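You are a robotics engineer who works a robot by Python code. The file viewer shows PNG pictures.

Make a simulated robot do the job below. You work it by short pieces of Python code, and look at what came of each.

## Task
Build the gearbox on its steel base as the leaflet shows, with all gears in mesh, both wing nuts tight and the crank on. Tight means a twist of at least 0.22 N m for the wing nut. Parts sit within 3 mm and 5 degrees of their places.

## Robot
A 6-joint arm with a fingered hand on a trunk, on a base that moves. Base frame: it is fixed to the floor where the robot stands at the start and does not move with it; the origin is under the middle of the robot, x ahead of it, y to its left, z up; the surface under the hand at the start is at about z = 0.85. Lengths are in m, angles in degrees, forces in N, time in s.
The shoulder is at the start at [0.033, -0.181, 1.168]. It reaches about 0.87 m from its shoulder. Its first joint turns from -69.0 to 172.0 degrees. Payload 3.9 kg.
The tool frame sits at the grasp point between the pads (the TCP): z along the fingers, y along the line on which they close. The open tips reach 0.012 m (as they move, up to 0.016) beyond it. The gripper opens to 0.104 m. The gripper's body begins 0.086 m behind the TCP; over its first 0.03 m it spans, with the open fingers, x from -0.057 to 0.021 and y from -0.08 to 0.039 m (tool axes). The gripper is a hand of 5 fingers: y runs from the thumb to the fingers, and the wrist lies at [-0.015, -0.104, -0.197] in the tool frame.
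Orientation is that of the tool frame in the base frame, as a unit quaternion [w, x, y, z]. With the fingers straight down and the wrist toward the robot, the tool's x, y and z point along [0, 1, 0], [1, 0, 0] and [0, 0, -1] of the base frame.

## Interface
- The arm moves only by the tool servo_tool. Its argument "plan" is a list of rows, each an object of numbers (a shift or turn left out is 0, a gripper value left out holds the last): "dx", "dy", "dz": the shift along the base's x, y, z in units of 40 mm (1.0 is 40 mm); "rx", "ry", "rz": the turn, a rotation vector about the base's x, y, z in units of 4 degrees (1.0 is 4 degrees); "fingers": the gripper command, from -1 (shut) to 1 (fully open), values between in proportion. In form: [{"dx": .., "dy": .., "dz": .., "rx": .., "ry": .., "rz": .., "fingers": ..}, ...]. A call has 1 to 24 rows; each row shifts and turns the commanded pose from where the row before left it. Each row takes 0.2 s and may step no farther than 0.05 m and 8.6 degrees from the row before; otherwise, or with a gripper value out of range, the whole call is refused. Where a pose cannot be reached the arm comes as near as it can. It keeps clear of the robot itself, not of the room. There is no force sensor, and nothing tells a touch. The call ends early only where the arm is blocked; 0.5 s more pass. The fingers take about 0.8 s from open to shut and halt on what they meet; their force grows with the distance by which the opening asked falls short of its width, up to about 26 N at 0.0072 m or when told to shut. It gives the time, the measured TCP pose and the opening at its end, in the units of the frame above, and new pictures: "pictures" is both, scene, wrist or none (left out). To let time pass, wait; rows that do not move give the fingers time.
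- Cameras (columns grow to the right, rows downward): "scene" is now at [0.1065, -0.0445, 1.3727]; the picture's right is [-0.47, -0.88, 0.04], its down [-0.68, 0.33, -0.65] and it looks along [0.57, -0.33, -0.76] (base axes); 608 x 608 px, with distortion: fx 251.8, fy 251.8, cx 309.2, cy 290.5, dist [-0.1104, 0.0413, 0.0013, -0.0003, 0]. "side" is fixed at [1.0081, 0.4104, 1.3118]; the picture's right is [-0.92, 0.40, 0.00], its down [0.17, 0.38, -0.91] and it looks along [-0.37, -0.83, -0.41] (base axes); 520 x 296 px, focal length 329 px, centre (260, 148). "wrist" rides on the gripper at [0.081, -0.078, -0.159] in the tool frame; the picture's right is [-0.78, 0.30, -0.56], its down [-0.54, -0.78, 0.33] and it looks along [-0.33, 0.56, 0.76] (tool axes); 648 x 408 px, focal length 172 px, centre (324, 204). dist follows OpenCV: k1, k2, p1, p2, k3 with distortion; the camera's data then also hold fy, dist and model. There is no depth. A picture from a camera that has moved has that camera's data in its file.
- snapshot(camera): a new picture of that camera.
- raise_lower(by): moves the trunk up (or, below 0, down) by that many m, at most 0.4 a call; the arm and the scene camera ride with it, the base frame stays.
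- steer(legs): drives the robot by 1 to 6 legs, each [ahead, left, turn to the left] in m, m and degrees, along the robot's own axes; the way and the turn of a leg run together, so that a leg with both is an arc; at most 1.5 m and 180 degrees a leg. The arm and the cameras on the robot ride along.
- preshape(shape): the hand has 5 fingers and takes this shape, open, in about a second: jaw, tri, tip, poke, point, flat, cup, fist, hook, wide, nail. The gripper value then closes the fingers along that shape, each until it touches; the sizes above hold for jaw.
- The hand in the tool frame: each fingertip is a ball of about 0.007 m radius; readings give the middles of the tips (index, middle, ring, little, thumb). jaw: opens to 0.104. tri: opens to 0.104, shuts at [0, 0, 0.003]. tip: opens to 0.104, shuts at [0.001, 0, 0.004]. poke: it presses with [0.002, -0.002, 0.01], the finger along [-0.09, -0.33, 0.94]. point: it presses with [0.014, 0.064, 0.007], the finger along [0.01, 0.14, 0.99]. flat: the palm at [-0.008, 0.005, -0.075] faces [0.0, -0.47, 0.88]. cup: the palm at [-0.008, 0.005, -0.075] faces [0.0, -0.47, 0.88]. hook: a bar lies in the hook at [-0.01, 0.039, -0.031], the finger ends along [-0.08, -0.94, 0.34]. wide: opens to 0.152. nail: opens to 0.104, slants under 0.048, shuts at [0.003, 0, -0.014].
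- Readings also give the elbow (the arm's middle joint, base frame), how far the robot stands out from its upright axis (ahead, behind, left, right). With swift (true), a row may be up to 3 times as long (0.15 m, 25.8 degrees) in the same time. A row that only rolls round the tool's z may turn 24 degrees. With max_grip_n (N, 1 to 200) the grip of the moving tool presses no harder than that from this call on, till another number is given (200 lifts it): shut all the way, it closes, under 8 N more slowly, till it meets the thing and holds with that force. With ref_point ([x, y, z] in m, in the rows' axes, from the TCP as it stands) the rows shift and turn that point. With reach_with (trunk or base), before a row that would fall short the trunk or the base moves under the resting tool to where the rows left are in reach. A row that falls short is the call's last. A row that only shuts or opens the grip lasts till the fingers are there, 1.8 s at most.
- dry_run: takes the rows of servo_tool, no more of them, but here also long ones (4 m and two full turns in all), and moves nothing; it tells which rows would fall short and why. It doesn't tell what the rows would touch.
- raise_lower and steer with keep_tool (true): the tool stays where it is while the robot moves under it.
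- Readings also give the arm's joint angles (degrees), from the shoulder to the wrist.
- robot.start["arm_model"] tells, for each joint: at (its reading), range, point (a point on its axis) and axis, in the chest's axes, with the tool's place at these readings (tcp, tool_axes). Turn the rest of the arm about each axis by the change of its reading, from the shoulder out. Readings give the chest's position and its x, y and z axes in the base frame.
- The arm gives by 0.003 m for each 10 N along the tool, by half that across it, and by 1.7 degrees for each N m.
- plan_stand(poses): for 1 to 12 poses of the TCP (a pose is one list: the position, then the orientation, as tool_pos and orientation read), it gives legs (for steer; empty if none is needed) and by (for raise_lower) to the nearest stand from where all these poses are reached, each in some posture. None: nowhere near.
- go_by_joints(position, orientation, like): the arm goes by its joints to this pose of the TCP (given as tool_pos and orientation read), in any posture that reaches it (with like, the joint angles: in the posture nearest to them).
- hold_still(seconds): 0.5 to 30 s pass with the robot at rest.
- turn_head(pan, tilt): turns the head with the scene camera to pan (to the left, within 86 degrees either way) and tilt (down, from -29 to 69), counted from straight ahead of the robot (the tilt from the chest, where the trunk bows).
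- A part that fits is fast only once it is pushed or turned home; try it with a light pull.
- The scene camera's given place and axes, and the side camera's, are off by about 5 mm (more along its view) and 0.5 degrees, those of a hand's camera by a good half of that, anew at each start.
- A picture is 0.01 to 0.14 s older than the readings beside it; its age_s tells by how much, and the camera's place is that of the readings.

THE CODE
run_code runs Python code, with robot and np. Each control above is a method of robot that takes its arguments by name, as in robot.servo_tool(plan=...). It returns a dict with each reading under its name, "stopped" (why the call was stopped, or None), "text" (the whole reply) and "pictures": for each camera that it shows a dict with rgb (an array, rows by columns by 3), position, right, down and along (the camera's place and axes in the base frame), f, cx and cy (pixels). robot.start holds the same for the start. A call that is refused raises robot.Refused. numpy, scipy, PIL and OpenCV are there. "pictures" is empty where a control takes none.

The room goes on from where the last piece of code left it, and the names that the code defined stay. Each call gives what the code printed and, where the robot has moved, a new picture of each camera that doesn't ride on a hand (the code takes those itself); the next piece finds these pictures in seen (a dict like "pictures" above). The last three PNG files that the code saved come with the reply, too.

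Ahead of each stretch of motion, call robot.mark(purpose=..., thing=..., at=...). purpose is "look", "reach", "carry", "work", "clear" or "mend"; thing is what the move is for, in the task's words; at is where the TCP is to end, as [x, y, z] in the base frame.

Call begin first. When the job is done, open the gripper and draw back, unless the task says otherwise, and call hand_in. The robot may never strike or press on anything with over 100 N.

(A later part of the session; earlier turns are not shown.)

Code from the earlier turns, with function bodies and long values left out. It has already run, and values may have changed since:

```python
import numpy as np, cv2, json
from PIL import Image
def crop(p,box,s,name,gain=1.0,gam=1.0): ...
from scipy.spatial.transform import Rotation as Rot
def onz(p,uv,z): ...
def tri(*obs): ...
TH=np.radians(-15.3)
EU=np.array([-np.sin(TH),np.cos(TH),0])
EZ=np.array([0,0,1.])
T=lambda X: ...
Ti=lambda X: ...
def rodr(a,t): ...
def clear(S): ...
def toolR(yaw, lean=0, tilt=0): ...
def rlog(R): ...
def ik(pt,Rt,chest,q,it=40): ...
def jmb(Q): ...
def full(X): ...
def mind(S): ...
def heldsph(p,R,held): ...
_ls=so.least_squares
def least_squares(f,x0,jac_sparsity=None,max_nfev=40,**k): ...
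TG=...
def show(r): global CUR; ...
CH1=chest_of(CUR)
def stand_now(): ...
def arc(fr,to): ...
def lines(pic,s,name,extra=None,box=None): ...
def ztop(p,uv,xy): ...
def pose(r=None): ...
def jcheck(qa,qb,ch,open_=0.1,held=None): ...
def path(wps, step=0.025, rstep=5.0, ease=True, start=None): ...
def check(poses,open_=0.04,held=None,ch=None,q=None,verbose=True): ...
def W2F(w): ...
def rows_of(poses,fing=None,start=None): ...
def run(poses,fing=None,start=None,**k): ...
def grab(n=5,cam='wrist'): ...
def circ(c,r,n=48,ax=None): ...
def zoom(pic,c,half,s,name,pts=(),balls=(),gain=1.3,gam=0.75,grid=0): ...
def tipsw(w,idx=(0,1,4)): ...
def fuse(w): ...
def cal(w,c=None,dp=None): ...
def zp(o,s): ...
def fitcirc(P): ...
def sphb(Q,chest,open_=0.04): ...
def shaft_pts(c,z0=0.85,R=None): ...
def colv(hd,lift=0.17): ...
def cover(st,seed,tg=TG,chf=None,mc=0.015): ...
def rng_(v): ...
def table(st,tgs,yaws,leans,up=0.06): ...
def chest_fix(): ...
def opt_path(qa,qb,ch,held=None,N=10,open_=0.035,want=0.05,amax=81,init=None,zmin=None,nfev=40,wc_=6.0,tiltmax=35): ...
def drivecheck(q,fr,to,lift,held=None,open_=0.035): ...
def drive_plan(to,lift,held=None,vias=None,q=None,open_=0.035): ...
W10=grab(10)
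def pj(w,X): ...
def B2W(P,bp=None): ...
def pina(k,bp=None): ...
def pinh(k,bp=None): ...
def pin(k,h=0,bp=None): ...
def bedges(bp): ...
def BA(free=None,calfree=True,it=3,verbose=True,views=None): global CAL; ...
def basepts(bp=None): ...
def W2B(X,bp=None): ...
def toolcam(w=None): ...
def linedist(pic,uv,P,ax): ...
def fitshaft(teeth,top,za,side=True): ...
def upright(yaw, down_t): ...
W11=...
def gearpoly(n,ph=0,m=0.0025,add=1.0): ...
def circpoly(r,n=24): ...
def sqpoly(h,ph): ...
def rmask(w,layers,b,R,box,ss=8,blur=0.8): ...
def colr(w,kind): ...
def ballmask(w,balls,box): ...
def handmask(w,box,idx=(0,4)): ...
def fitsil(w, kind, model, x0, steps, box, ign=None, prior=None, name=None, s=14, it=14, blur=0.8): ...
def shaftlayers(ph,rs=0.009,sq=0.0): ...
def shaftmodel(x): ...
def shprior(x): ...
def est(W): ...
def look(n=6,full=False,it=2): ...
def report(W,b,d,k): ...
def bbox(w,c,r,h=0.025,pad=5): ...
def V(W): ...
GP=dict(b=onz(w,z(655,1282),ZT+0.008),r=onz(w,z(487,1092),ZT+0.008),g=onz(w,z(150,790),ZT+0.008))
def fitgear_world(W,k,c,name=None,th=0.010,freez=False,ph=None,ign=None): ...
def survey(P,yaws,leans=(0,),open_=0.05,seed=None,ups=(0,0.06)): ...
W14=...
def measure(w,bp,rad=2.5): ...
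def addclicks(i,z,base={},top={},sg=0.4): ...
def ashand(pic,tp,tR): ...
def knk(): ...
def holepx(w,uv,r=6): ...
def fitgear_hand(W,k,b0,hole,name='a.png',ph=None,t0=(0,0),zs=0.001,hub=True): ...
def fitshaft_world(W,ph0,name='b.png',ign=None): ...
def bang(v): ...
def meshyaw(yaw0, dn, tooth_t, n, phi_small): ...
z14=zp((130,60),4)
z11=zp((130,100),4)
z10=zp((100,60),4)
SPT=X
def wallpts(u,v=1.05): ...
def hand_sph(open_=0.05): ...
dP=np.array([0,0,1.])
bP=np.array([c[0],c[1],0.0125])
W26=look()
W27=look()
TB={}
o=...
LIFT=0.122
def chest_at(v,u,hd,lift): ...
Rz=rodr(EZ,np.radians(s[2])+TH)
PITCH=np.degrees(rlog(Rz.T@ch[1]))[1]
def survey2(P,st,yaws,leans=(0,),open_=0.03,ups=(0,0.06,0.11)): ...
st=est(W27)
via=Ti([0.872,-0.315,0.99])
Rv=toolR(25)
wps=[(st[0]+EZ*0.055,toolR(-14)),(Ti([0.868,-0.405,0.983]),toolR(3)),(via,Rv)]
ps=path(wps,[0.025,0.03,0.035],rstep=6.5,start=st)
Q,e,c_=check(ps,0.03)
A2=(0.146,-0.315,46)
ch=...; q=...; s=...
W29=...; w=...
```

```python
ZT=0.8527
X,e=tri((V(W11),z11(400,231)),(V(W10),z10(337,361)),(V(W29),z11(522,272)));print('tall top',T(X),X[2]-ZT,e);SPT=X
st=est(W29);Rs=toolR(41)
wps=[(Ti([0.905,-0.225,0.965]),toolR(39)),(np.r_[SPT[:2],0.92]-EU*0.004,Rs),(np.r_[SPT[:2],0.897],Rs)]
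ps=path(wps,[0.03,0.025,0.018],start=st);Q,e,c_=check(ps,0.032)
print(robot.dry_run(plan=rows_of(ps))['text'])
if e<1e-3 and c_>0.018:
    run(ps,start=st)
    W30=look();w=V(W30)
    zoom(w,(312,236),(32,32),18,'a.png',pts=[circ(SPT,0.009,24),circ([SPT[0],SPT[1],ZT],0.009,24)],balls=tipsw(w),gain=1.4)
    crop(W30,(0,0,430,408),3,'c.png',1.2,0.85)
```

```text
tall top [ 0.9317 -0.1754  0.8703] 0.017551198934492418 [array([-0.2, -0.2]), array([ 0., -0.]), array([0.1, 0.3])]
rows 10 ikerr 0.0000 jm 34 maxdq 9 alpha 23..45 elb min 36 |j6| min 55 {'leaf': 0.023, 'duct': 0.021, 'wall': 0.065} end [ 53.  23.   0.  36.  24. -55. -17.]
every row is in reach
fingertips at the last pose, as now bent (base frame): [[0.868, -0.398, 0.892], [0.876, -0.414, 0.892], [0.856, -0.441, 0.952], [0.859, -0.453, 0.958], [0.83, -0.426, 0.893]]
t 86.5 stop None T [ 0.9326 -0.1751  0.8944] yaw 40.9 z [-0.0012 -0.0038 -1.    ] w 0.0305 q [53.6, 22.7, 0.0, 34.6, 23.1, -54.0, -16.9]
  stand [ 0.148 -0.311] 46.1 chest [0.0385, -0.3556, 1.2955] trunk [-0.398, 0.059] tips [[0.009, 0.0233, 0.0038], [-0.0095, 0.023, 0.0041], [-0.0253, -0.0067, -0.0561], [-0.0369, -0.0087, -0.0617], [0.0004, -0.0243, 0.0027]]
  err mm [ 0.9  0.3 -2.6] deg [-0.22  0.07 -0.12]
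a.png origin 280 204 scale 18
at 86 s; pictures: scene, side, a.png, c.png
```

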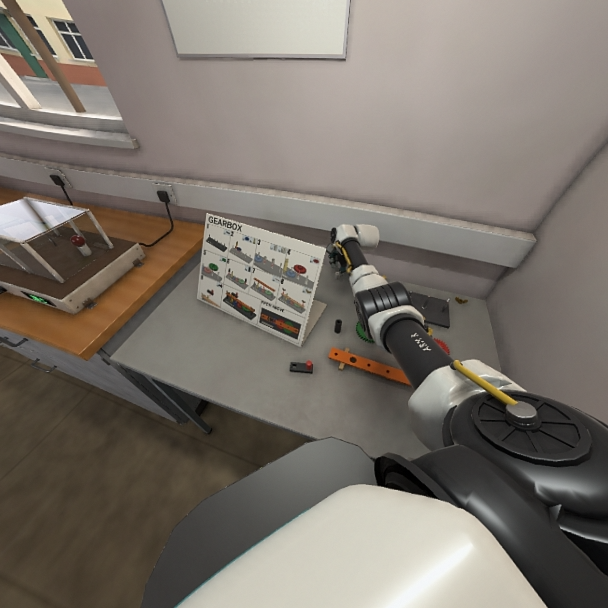

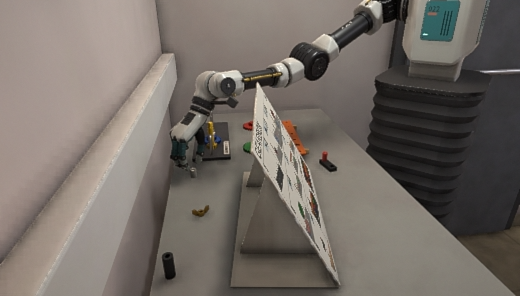

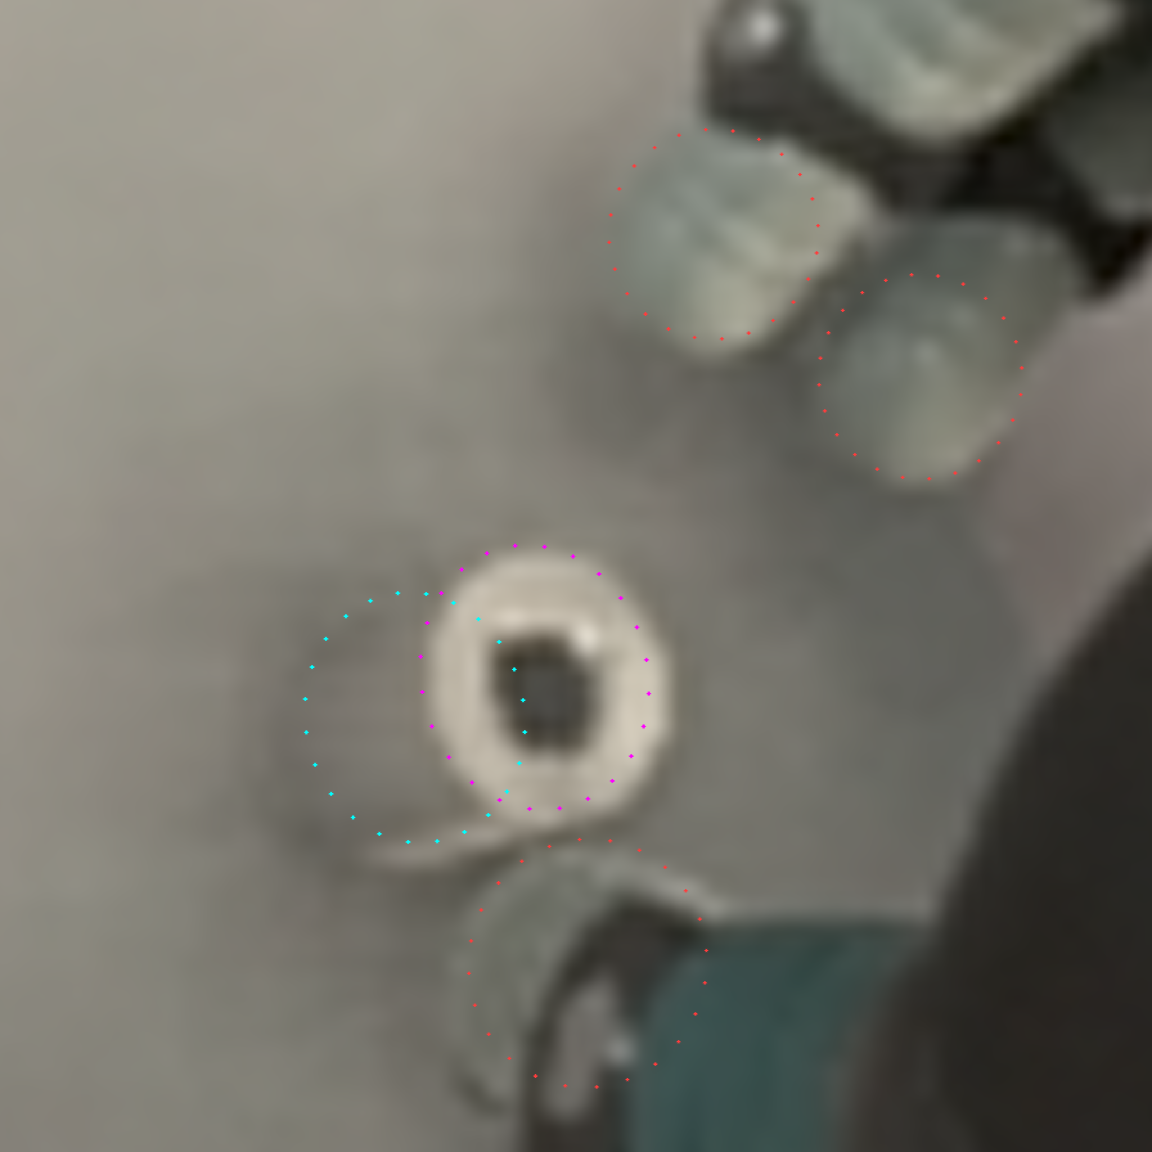

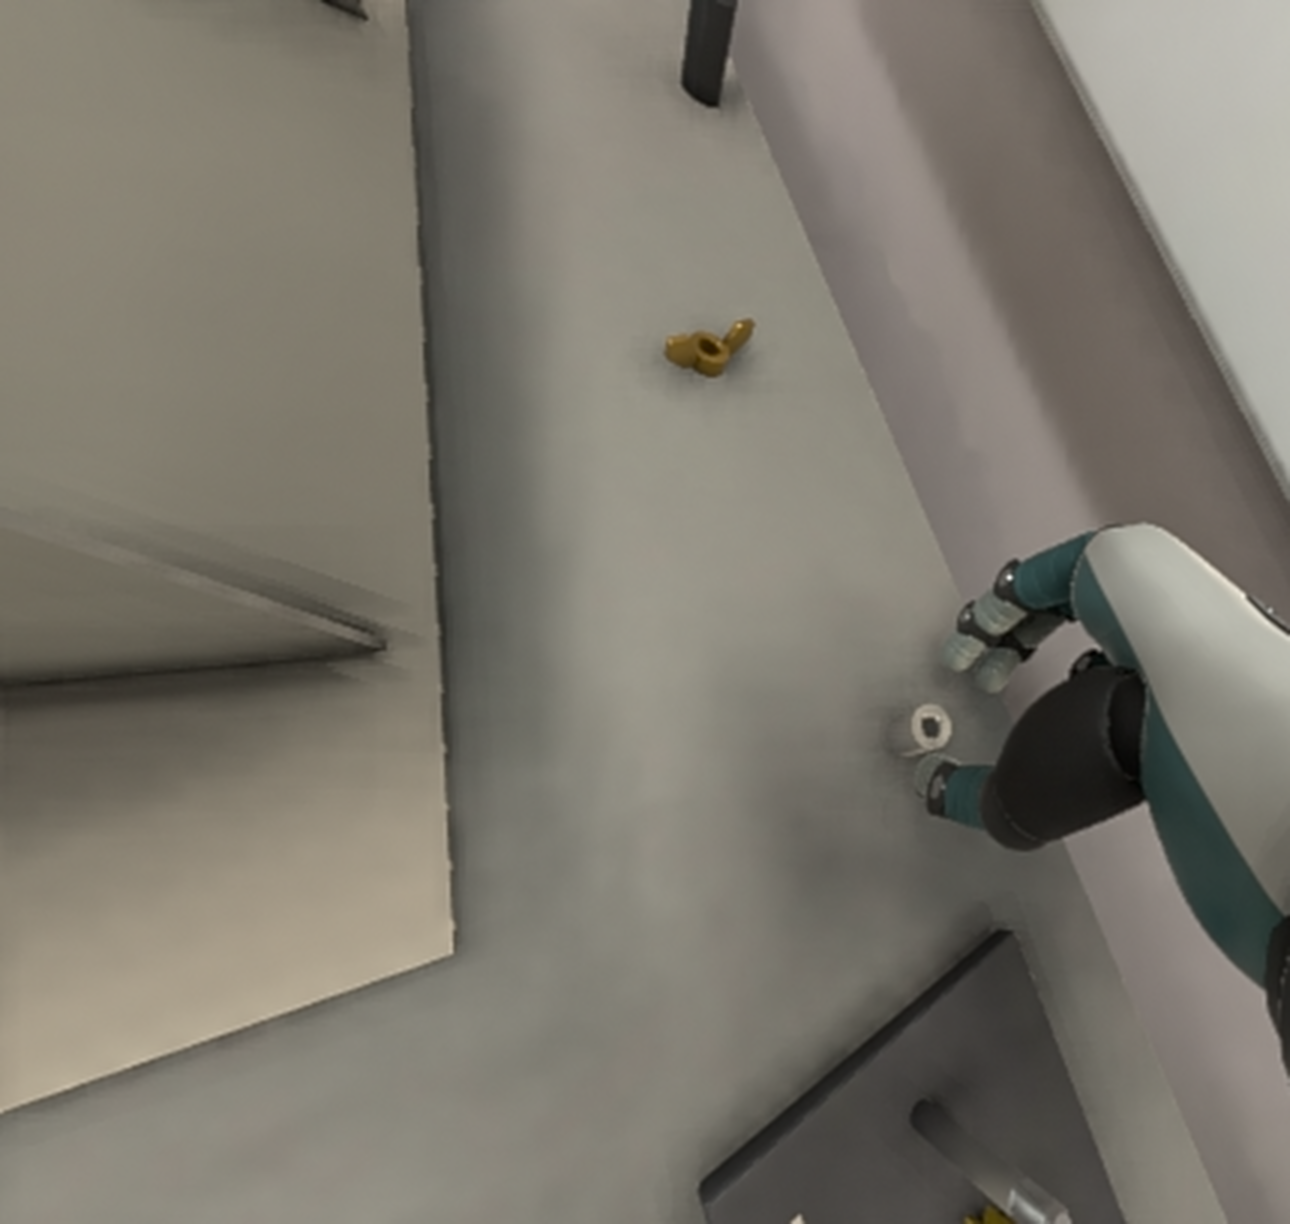

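```python
z=zp((280,204),18)
X,e=tri((V(W11),z11(400,231)),(V(W10),z10(337,361)),(V(W29),z11(522,272)),(V(W30),z(550,690)));print('tall top',T(X),X[2]-ZT,e)
SPT=onz(V(W30),z(550,690),ZT+0.0205);print(T(SPT));st=est(W30)
gp=np.r_[SPT[:2],ZT+0.0175]-Rs@np.array([0.0,0.001,0])
run([(gp+EZ*d,Rs) for d in (0.017,0.009,0.003,0)],fing=W2F(0.026),start=st)
show(robot.servo_tool(plan=[dict(fingers=-1)],max_grip_n=8))
W31=look();st=est(W31);print('grip height',st[0][2]-ZT)
tc=toolcam(W31);c=np.array([0,0.0008,st[0][2]-ZT-0.021])
zoom(tc,(318,236),(32,32),18,'a.png',pts=[circ(c,0.009,24),circ(c+[0,0,0.021],0.009,24)],gain=1.6)
```

```text
tall top [ 0.9304 -0.1764  0.8725] 0.019806303091894795 [array([-0.2, -0.1]), array([ 0.1, -0.2]), array([0.2, 0.3]), array([-0.3, -0. ])]
[ 0.9304 -0.1765  0.8732]
t 87.8 stop None T [ 0.9305 -0.1771  0.872 ] yaw 40.9 z [-0.0027  0.005  -1.    ] w 0.0255 q [55.6, 22.4, 0.0, 26.8, 24.9, -48.6, -20.2]
  stand [ 0.148 -0.311] 46.1 chest [0.0384, -0.3556, 1.2955] trunk [-0.398, 0.059] tips [[0.0091, 0.0206, 0.0043], [-0.009, 0.0198, 0.0036], [-0.0246, -0.0072, -0.055], [-0.036, -0.0078, -0.0628], [-0.0002, -0.0216, 0.0032]]
  err mm [0.9 0.  1.8] deg [ 0.29  0.15 -0.12]
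t 89.6 stop None T [ 0.929  -0.1768  0.8706] yaw 40.8 z [-0.0032  0.0031 -1.    ] w 0.0115 q [54.4, 22.4, 0.0, 28.9, 24.8, -49.4, -19.4]
  stand [ 0.148 -0.311] 46.1 chest [0.0384, -0.3556, 1.2955] trunk [-0.398, 0.059] tips [[0.0078, 0.0133, 0.0031], [-0.0088, 0.01, 0.0042], [-0.0251, -0.0072, -0.062], [-0.0355, -0.0074, -0.0683], [-0.0001, -0.0135, 0.0031]]
grip height 0.01818441220822775
a.png origin 286 204 scale 18
at 90 s; pictures: scene, side, a.png
```

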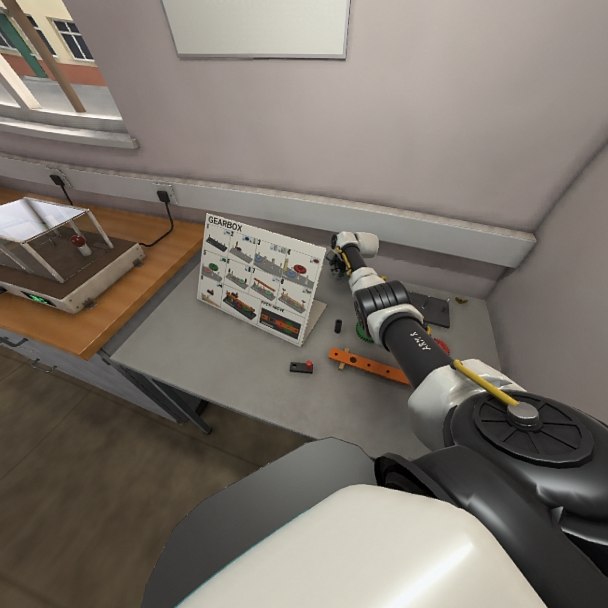

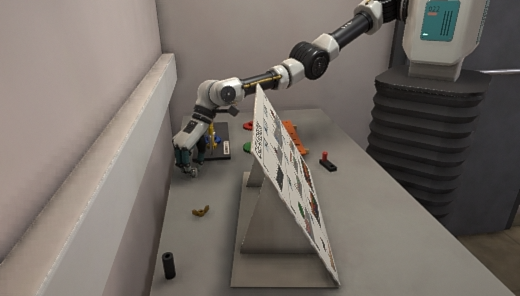

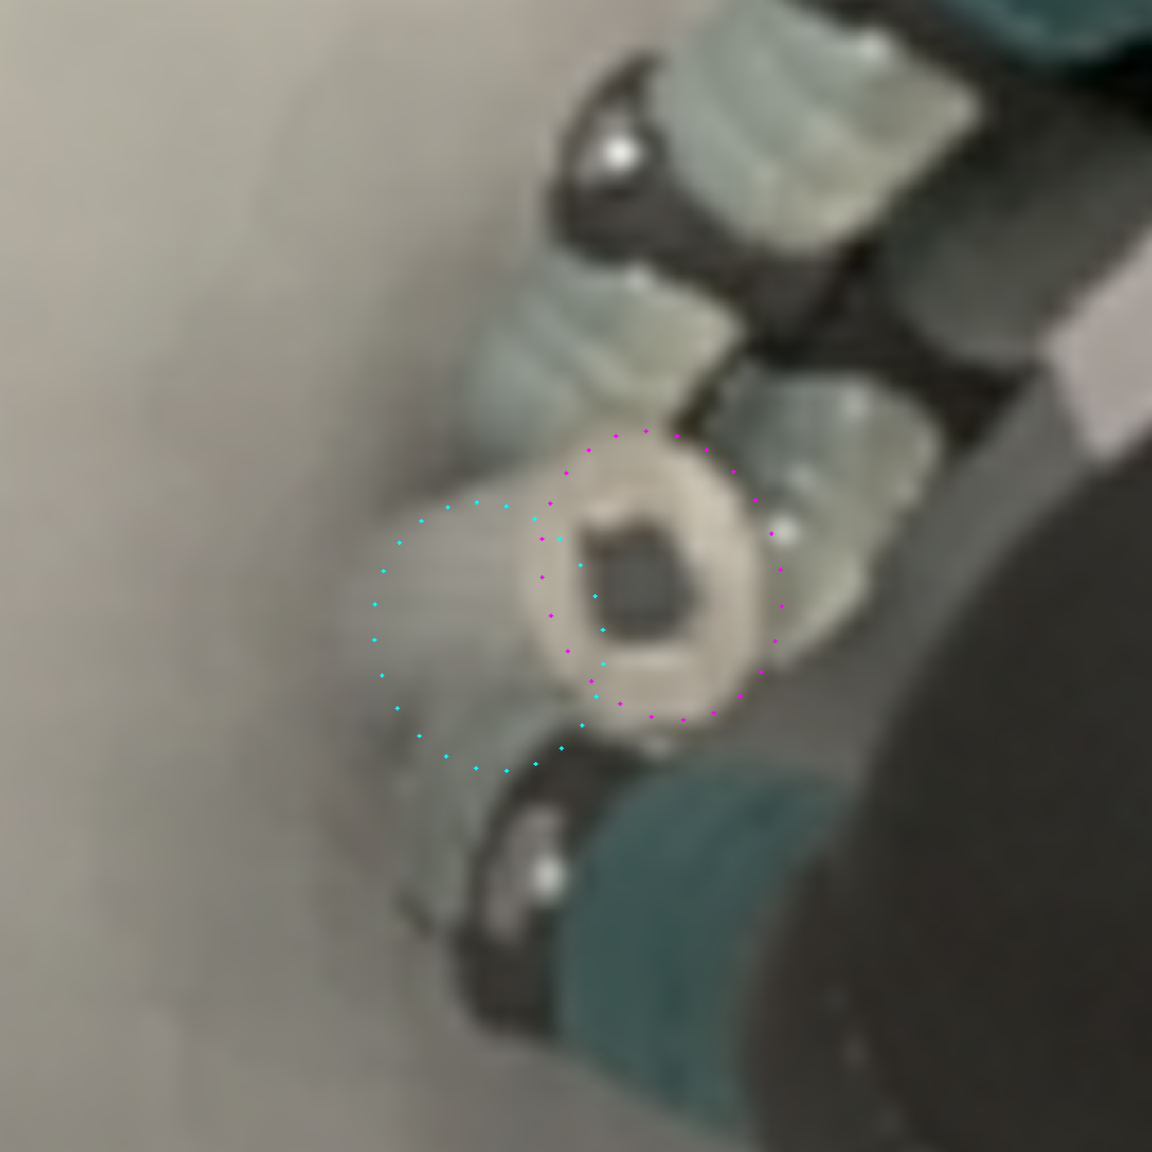

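```python
hT=[[0,0,0.01,0.011]];A3=(0.149,-0.30,27)
wps=[(st[0]+EZ*0.035-EU*0.002,Rs),(Ti([0.91,-0.21,0.965]),toolR(38)),(Ti([0.885,-0.245,0.995]),toolR(28))]
ps=path(wps,[0.018,0.028,0.03],start=st);Q,e,c_=check(ps,0.02,hT)
legs=drive_plan(A3,LIFT,hT,q=Q[-1])
if e<1e-3 and c_>0.018:
    robot.mark(purpose='carry',thing='tall spacer',at=[float(v) for v in pin(5,0.02)])
    run(ps,start=st)
    show(robot.steer(legs=legs))
    W32=look(8);w=V(W32);tc=toolcam(W32)
    zoom(tc,(318,236),(32,32),18,'a.png',pts=[circ(c,0.009,24),circ(c+[0,0,0.021],0.009,24)],gain=1.6)
    zoom(w,(250,250),(100,100),6,'b.png',pts=basepts(),gain=1.4)
```

```text
rows 9 ikerr 0.0000 jm 30 maxdq 9 alpha 23..34 elb min 32 |j6| min 52 {'leaf': 0.024, 'duct': 0.026, 'wall': 0.068} end [ 33.  34.   0.  83.  23. -80.  12.]
drive [  0.007   0.008 -19.1  ] arm clr 0.041 column clr 0.017 end TCP [ 0.87  -0.477  0.995]
t 92.5 stop None T [ 0.8851 -0.2463  0.9962] yaw 28.1 z [ 0.0037 -0.0016 -1.    ] w 0.0102 q [32.6, 33.4, 0.0, 83.0, 22.8, -79.8, 12.1]
  stand [ 0.148 -0.311] 46.1 chest [0.0386, -0.3573, 1.2941] trunk [-0.398, 0.059] tips [[0.0084, 0.0135, 0.0035], [-0.0088, 0.01, 0.0042], [-0.0245, -0.0038, -0.0666], [-0.0375, -0.0058, -0.0713], [-0.0004, -0.0133, 0.0028]]
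  err mm [ 0.1 -1.3  1.2] deg [-0.09 -0.21  0.05]
t 94.0 stop None T [ 0.868  -0.4779  0.9956] yaw 9.1 z [ 0.0034 -0.0022 -1.    ] w 0.0102 q [32.6, 33.4, 0.0, 83.0, 22.8, -79.7, 12.1]
  stand [ 0.15   -0.2995] 27.1 chest [0.0387, -0.3391, 1.2961] trunk [-0.398, 0.059] tips [[0.0084, 0.0135, 0.0035], [-0.0088, 0.01, 0.0042], [-0.0245, -0.0038, -0.0666], [-0.0375, -0.0058, -0.0713], [-0.0004, -0.0133, 0.0028]]
a.png origin 286 204 scale 18
b.png origin 150 150 scale 6
at 94 s; pictures: scene, side, a.png, b.png
```

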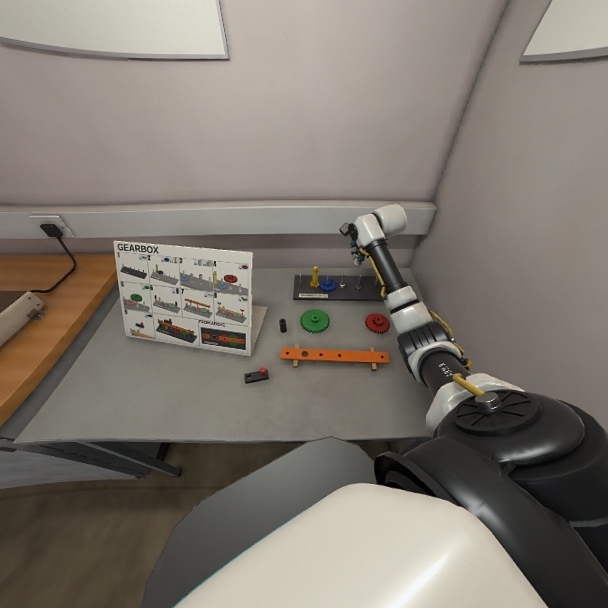

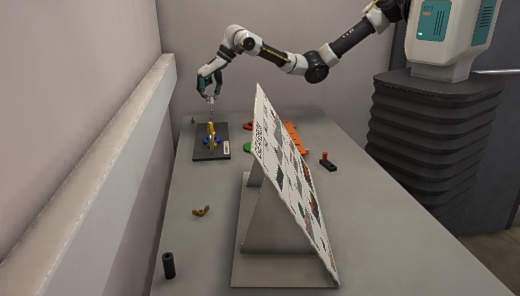

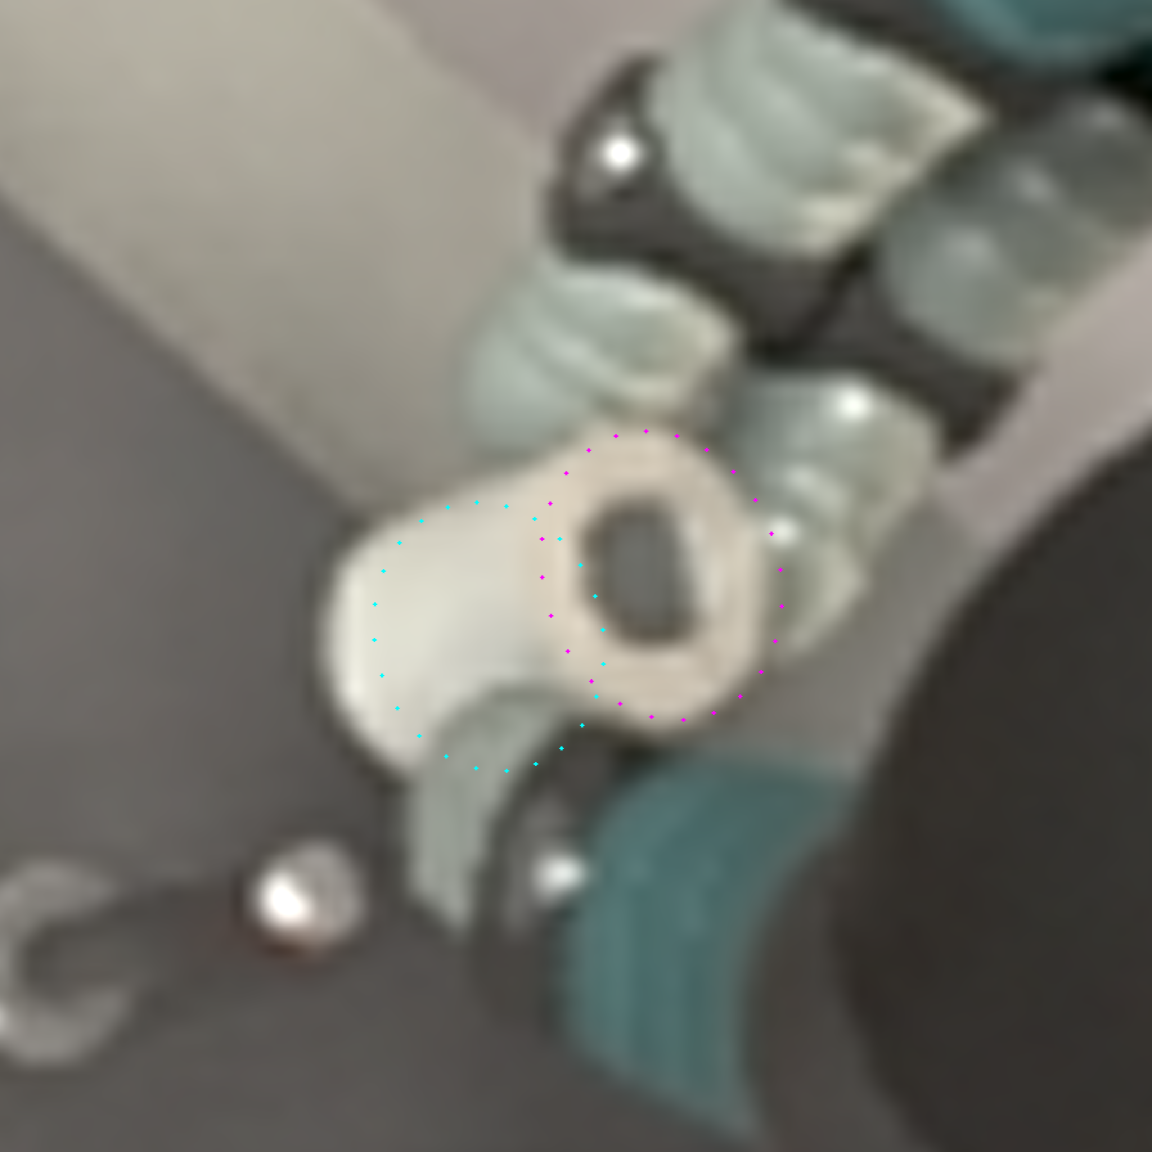

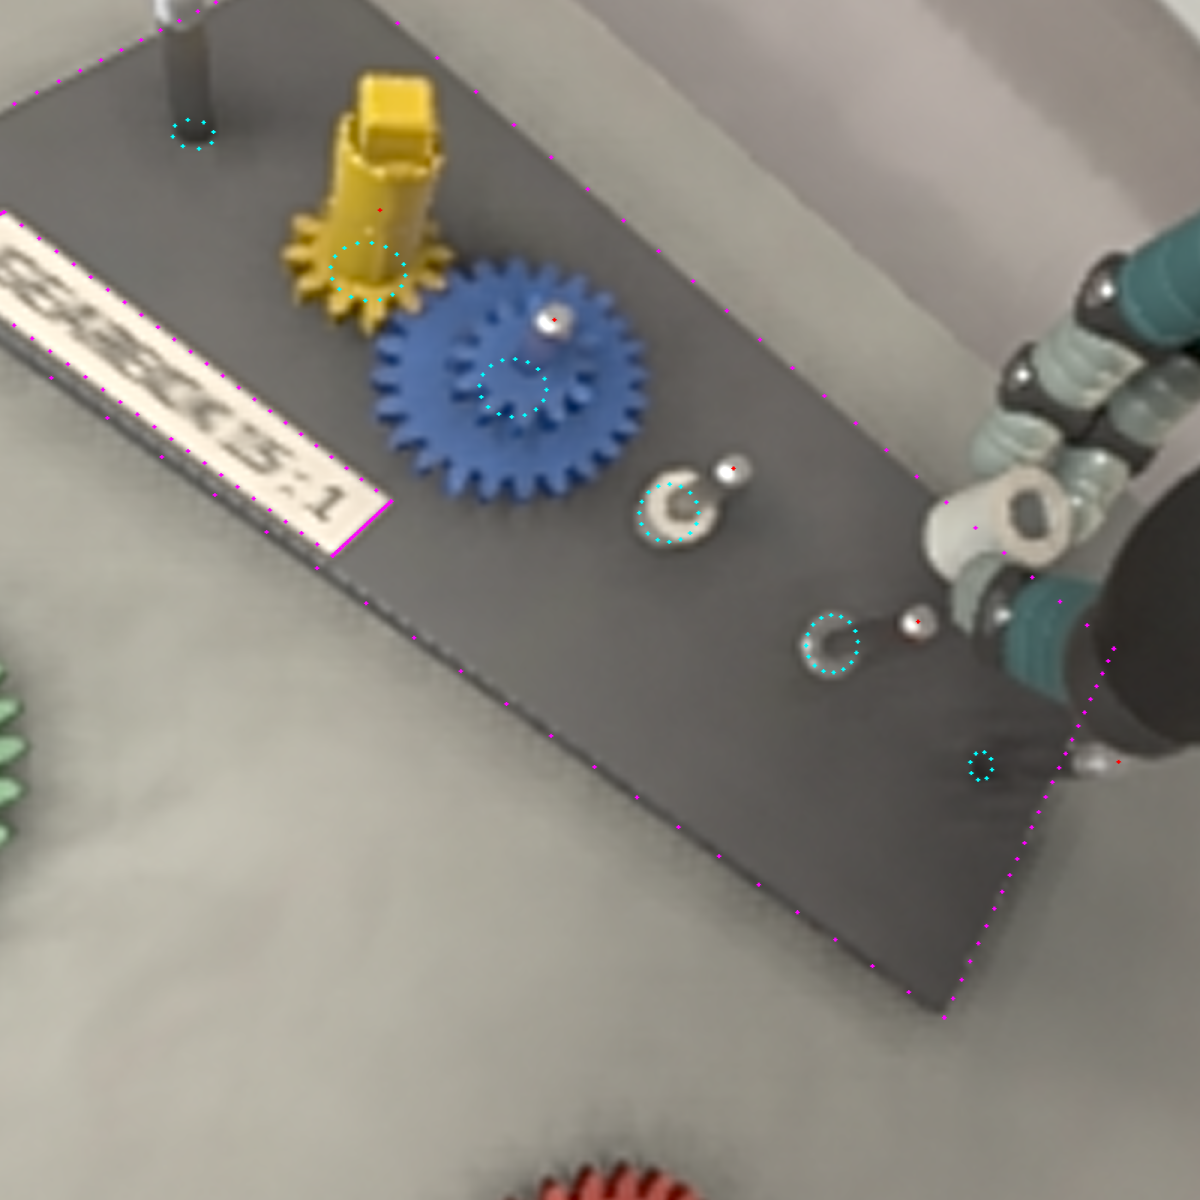

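```python
z=zp((286,204),18)
def fitcyl(tc,top_pts,bot_pts,z,zb,L0,R0=0.009,sL=0.003,st_=0.04,ctr=None):
    t=np.linspace(0,2*np.pi,240)
    def res(x):
        Rr=Rot.from_rotvec([x[3],x[4],0]).as_matrix();r=[]
        for c_,pts in ((x[:3]-Rr[:,2]*x[5],top_pts),(x[:3],bot_pts)):
            u=pj(tc,c_+np.c_[np.cos(t),np.sin(t),0*t]@Rr.T*x[6]);cen=u.mean(0)
            for p_ in pts:
                q=np.array(z(*p_));i=np.linalg.norm(u[:-1]-q,axis=1).argmin();d=u[i+1]-u[i];n=np.array([-d[1],d[0]])/np.linalg.norm(d);r.append((q-u[i])@n/0.25)
        r+=[(x[2]-zb)/0.0008,x[3]/st_,x[4]/st_,(x[5]-L0)/sL,(x[6]-R0)/0.0005]
        if ctr is not None:
            g=x[:3]+Rr[:,2]*(0.0037-x[2])/Rr[2,2];r+=list((g[:2]-ctr)/0.0006)
        return np.array(r)
    s=_ls(res,[0,0,zb,0,0,L0,R0],x_scale=[1e-3]*3+[.02,.02,1e-3,1e-3]);x=s.x
    print('cyl',(x[[0,1,2,5,6]]*1000).round(1),'tilt',np.degrees(x[3:5]).round(1),'cost',round(s.cost,1),(np.sqrt(np.diag(np.linalg.inv(s.jac.T@s.jac)))*1000).round(1))
    return x[:3],Rot.from_rotvec([x[3],x[4],0]).as_matrix()[:,2],x[5],x[6]
topp=[(640,422),(705,448),(755,520),(765,610),(735,700),(665,733),(590,705),(522,560),(570,445)];botp=[(320,640),(335,565),(380,518),(335,720),(385,768)]
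for ctr in (None,np.array([0.0010,0.0005])):
    bT,dT,L_,R_=fitcyl(tc,topp,botp,z,0.0182,0.022,ctr=ctr)
report(W32,bT,dT,5)
```

```text
cyl [ 3.2 -1.8 18.1 24.2  9.3] tilt [0.7 1.5] cost 3.2 [ 0.4  0.4  0.8 21.1 18.3  0.9  0.2]
cyl [ 2.4 -1.1 19.5 23.2  9.6] tilt [2.1 2.7] cost 7.8 [ 0.3  0.4  0.7 19.6 16.8  0.7  0.1]
part bottom rel. pin 5 [-21.9  -4.6 113.4] tilt [-2.2 -2.3] dp [ 0.2  0.2  0.7  0.9 -0.5  0.4]
at 94 s; pictures: none, as the robot has not moved
```

```python
bT,dT,L_,R_=fitcyl(tc,topp,botp,z,0.0185,0.024,sL=0.001,ctr=np.array([0.002,0.0003]))
st=est(W32);Rp=upright(22,dT)
ps=path([(pin(5,0.085)-Rp@bT,Rp),(pin(5,0.066)-Rp@bT,Rp)],[0.022,0.012],start=st);Q,e,c_=check(ps,0.02)
if e<1e-3 and c_>0.02:
    run(ps,start=st)
    W33=look();report(W33,bT,dT,5);st=est(W33)
    run([(pin(5,h)-Rp@bT,Rp) for h in (0.062,0.058,0.055,0.052,0.048,0.042,0.035,0.029)],start=st)
    W34=look();report(W34,bT,dT,5)
    ims=[zoom(toolcam(W_),(314,236),(26,26),12,None,pts=[circ(bT-dT*L_,0.009,24),circ(bT,0.009,24)],gain=1.4) for W_ in (W33,W34)]
    Image.fromarray(np.hstack(ims)).save('a.png')
```

```text
cyl [ 2.6 -1.1 19.4 23.8  9.5] tilt [1.3 2.1] cost 5.6 [ 0.3  0.3  0.6 17.2 15.3  0.6  0.1]
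rows 6 ikerr 0.0000 jm 37 maxdq 5 alpha 35..38 elb min 77 |j6| min 70 {'duct': 0.086} end [ 29.  37.   0.  77.  34. -70.  -4.]
t 95.6 stop None T [ 0.8721 -0.4971  0.9485] yaw 22.1 z [ 0.0305 -0.024  -0.9992] w 0.0102 q [29.0, 37.0, 0.0, 77.4, 34.1, -69.9, -3.7]
  stand [ 0.15   -0.2996] 27.2 chest [0.0381, -0.3389, 1.2961] trunk [-0.398, 0.059] tips [[0.0084, 0.0135, 0.0035], [-0.0088, 0.01, 0.0042], [-0.0245, -0.0038, -0.0666], [-0.0375, -0.0058, -0.0713], [-0.0004, -0.0133, 0.0028]]
  err mm [ 0.1  1.2 -0. ] deg [0.05 0.21 0.03]
part bottom rel. pin 5 [-1.  -0.2 67.4] tilt [-0.1 -0.2] dp [ 0.1 -0.5  0.9  0.8 -0.8  0.7]
t 97.6 stop None T [ 0.871  -0.4995  0.9113] yaw 22.1 z [ 0.0386 -0.0302 -0.9988] w 0.01 q [27.5, 35.0, 0.0, 73.1, 32.7, -64.3, -5.9]
  stand [ 0.15   -0.2996] 27.2 chest [0.0378, -0.3386, 1.2961] trunk [-0.398, 0.059] tips [[0.0084, 0.0135, 0.0035], [-0.0088, 0.01, 0.0042], [-0.025, -0.004, -0.0651], [-0.0365, -0.0043, -0.0697], [0.0005, -0.0138, 0.0029]]
  err mm [-1.1 -1.1 -0.2] deg [-0.3  -0.25  0.11]
part bottom rel. pin 5 [ 1.   0.1 28.7] tilt [0.3 0.3] dp [ 0.1 -0.3  0.   0.8 -0.8  0.7]
at 98 s; pictures: scene, side, a.png
```

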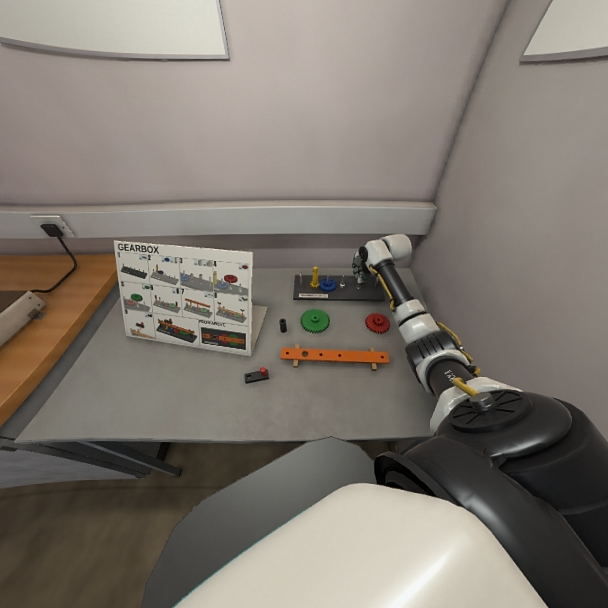

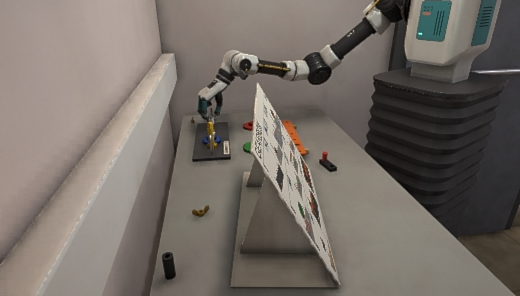

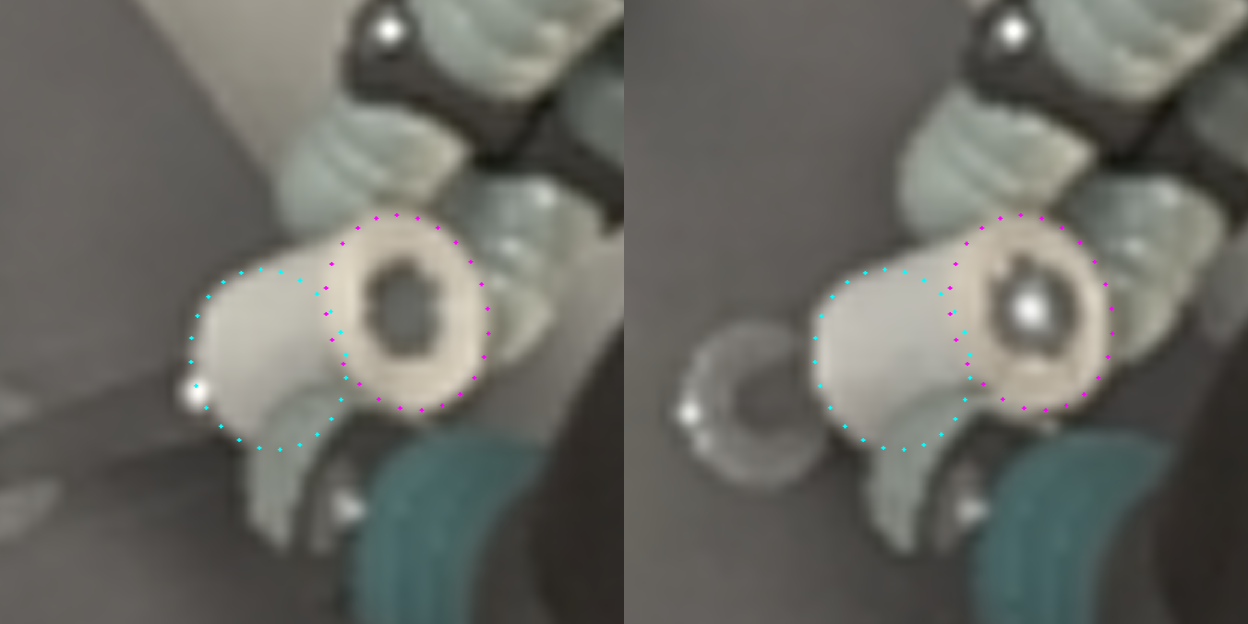

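```python
st=est(W34);o=report(W34,bT,dT,5)
run([(st[0]+EZ*(h-o[2])+(pin(5,0)-st[0]-st[1]@bT)*[.6,.6,0],st[1]) for h in (0.023,0.014,0.007,0.0035)],start=st)
robot.mark(purpose='clear',thing='tall spacer',at=[float(v) for v in pin(5,0.09)])
show(robot.servo_tool(plan=[dict(fingers=W2F(0.03))]))
W35=look();w=V(W35)
zoom(w,(312,236),(36,32),12,'a.png',pts=[circ(pin(5,0.026),0.009,24),circ(pin(5,0.002),0.009,24)],gain=1.6)
w=V(W14);c=onz(w,z14(183,935),ZT+0.02);print(T(c))
an=[]
for t in [(200,848),(248,850),(278,885),(283,927),(262,972),(220,1008),(163,1035),(110,1027),(72,995),(72,950),(98,902),(148,863)]:
    d=T(onz(w,z14(*t),ZT+0.02)-c);an.append(np.degrees(np.arctan2(d[1],d[0]))%30)
print(np.round(an))
x,cst,sd=fitgear_world(W14,'r',np.r_[GP['r'][:2],ZT],None,th=0.008);print(T(x[:3]),x,np.degrees(x[3]-TH)%12);GP['r']=x[:3];phr=x[3]
survey(np.r_[GP['r'][:2],0.874],range(-70,-19,10),ups=(0,0.05,0.09))
```

```text
part bottom rel. pin 5 [ 1.   0.1 28.7] tilt [0.3 0.3] dp [ 0.1 -0.3  0.   0.8 -0.8  0.7]
t 98.9 stop None T [ 0.8734 -0.4983  0.8857] yaw 22.1 z [ 0.0386 -0.0302 -0.9988] w 0.0108 q [27.3, 33.4, 0.0, 69.6, 32.0, -60.8, -7.6]
  stand [ 0.15   -0.2996] 27.2 chest [0.0377, -0.3388, 1.2961] trunk [-0.398, 0.059] tips [[0.0084, 0.012, 0.0043], [-0.0088, 0.01, 0.0042], [-0.025, -0.004, -0.0651], [-0.0365, -0.0043, -0.0697], [0.0005, -0.0138, 0.0029]]
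  err mm [ 1.5  0.4 -0.3] deg [-0.04  0.05 -0.04]
t 100.5 stop None T [ 0.8709 -0.4975  0.8846] yaw 22.1 z [ 0.0377 -0.032  -0.9988] w 0.0305 q [27.1, 33.5, 0.0, 69.7, 32.0, -60.8, -7.5]
  stand [ 0.15   -0.2996] 27.2 chest [0.038, -0.3387, 1.2961] trunk [-0.398, 0.059] tips [[0.0075, 0.0217, 0.0041], [-0.0097, 0.0218, 0.0047], [-0.0263, -0.0081, -0.0561], [-0.0354, -0.0078, -0.0621], [-0.0002, -0.023, 0.0034]]
a.png origin 276 204 scale 12
[ 0.7131 -0.5372  0.8727]
[ 2.  4. 30. 29. 30.  1.  2.  2.  1.  3.  3.  1.]
[ 0.7131 -0.5375  0.8528] [ 0.546  -0.7066  0.8528  0.0693  0.0098] 7.268399845818987
-70 0 [11, 22, 0, 92, -16, -104, 89] e0.000 wallR 168 | [14, 24, 0, 98, -15, -112, 86] e0.000 wallR 162 | [17, 26, 0, 101, -14, -115, 83] e0.015 wallR 160
-60 0 [8, 24, 0, 96, -14, -100, 82] e0.000 wallR 151 | [10, 26, 0, 102, -11, -107, 80] e0.000 wallR 142 | [13, 29, 0, 106, -9, -114, 78] e0.000 wallR 138
-50 0 [4, 26, 0, 100, -10, -94, 76] e0.000 wallR 130 | [6, 30, 0, 106, -6, -103, 75] e0.000 wallR 118 | [9, 32, 0, 110, -4, -109, 74] e0.000 wallR 112
-40 0 [0, 30, 0, 103, -5, -89, 70] e0.000 wallR 106 | [2, 34, 0, 110, -1, -97, 70] e0.000 wallR 90 | [4, 38, 0, 114, 3, -103, 71] e0.000 wallR 78
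-30 0 [-4, 34, 0, 106, 0, -83, 65] e0.000 wallR 79 | [-3, 40, 0, 113, 6, -90, 67] e0.000 wallR 57 | [-2, 45, 0, 117, 12, -96, 70] e0.000 wallR 39
-20 0 [-8, 39, 0, 108, 7, -76, 60] e0.000 wallR 51 | [-8, 47, 0, 115, 13, -82, 65] e0.000 wallR 22 | [-9, 55, 0, 120, 20, -85, 70] e0.000 wallR -5
at 100 s; pictures: scene, side, a.png
```

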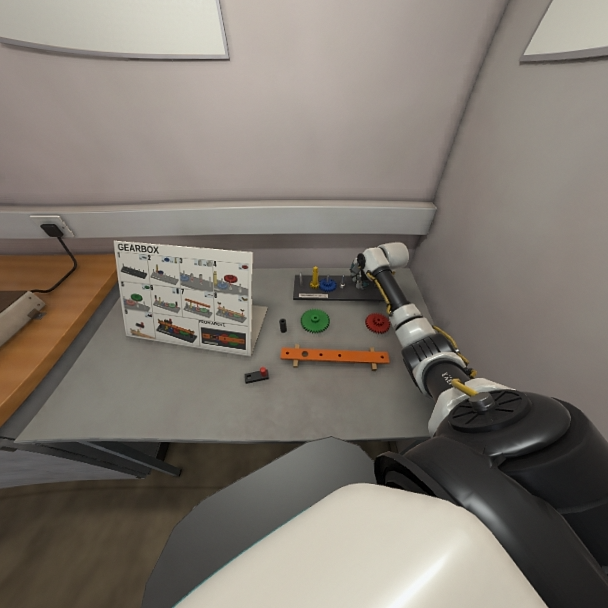

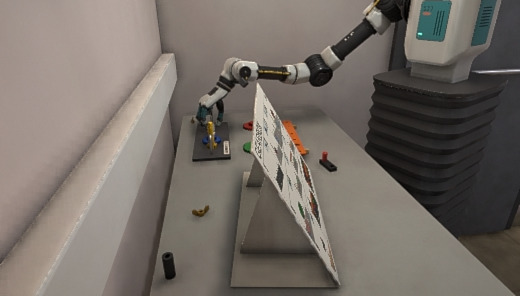

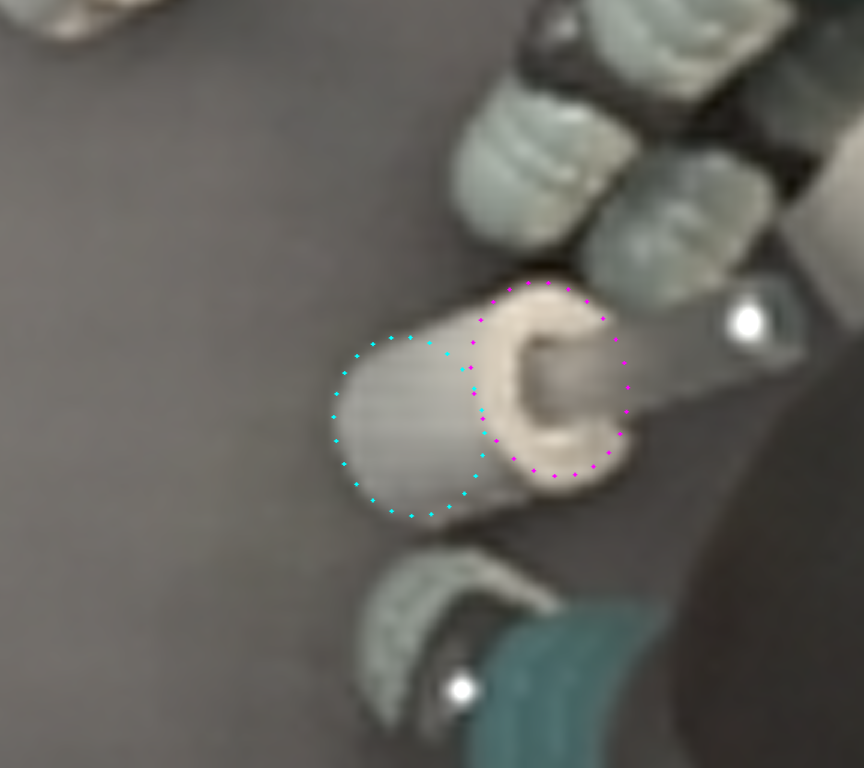

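```python
st=est(W35);Rr_=toolR(-43.5)
wps=[(st[0]+EZ*0.052,toolR(15)),(Ti([0.82,-0.505,0.95]),toolR(-10)),(Ti([0.735,-0.533,0.928]),toolR(-39)),(np.r_[GP['r'][:2],0.90],Rr_)]
ps=path(wps,[0.022,0.035,0.035,0.02],rstep=6.5,start=st);Q,e,c_=check(ps,0.05)
if e<1e-3 and c_>0.025:
    robot.mark(purpose='reach',thing='red gear',at=[float(v) for v in np.r_[GP['r'][:2],0.875]])
    run(ps,fing=[W2F(0.03)]*4+[W2F(0.052)]*30,start=st)
    W36=look();w=V(W36)
    x,cst,sd=fitgear_world(W36,'r',np.r_[GP['r'][:2],ZT],'a.png',th=0.010,ph=phr,ign=lambda w,bx:handmask(w,bx,(0,1,4)));print(x,T(x[:3]),cst)
    hp=holepx(w,pj(w,np.r_[x[:2],ZT+0.022])[0],5);print(T(onz(w,hp,ZT+0.022)),ztop(w,hp,x[:2])[2]-ZT)
    crop(W36,(0,0,430,408),3,'c.png',1.2,0.85)
```

```text
rows 15 ikerr 0.0000 jm 19 maxdq 8 alpha 30..36 elb min 72 |j6| min 63 {'duct': 0.084} end [  2.  30.   0. 106.  -5. -95.  72.]
t 104.0 stop None T [ 0.7151 -0.5366  0.8986] yaw -43.6 z [ 0.0058  0.0058 -1.    ] w 0.0501 q [2.7, 29.6, 0.0, 105.0, -5.6, -94.8, 71.9]
  stand [ 0.15   -0.2996] 27.2 chest [0.0364, -0.339, 1.2963] trunk [-0.398, 0.059] tips [[0.0081, 0.0328, 0.0042], [-0.0091, 0.0327, 0.0045], [-0.0254, -0.0065, -0.0553], [-0.0354, -0.0078, -0.0621], [-0.0006, -0.0342, 0.0035]]
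  err mm [ 2.1  0.8 -1.4] deg [ 0.33 -0.33 -0.1 ]
[ 0.5456 -0.7068  0.8523  0.069   0.0076] [ 0.7127 -0.5378  0.8523] 301.388492745866
[ 0.7127 -0.5361  0.8747] 0.01917405804943917
at 104 s; pictures: scene, side, a.png, c.png
```

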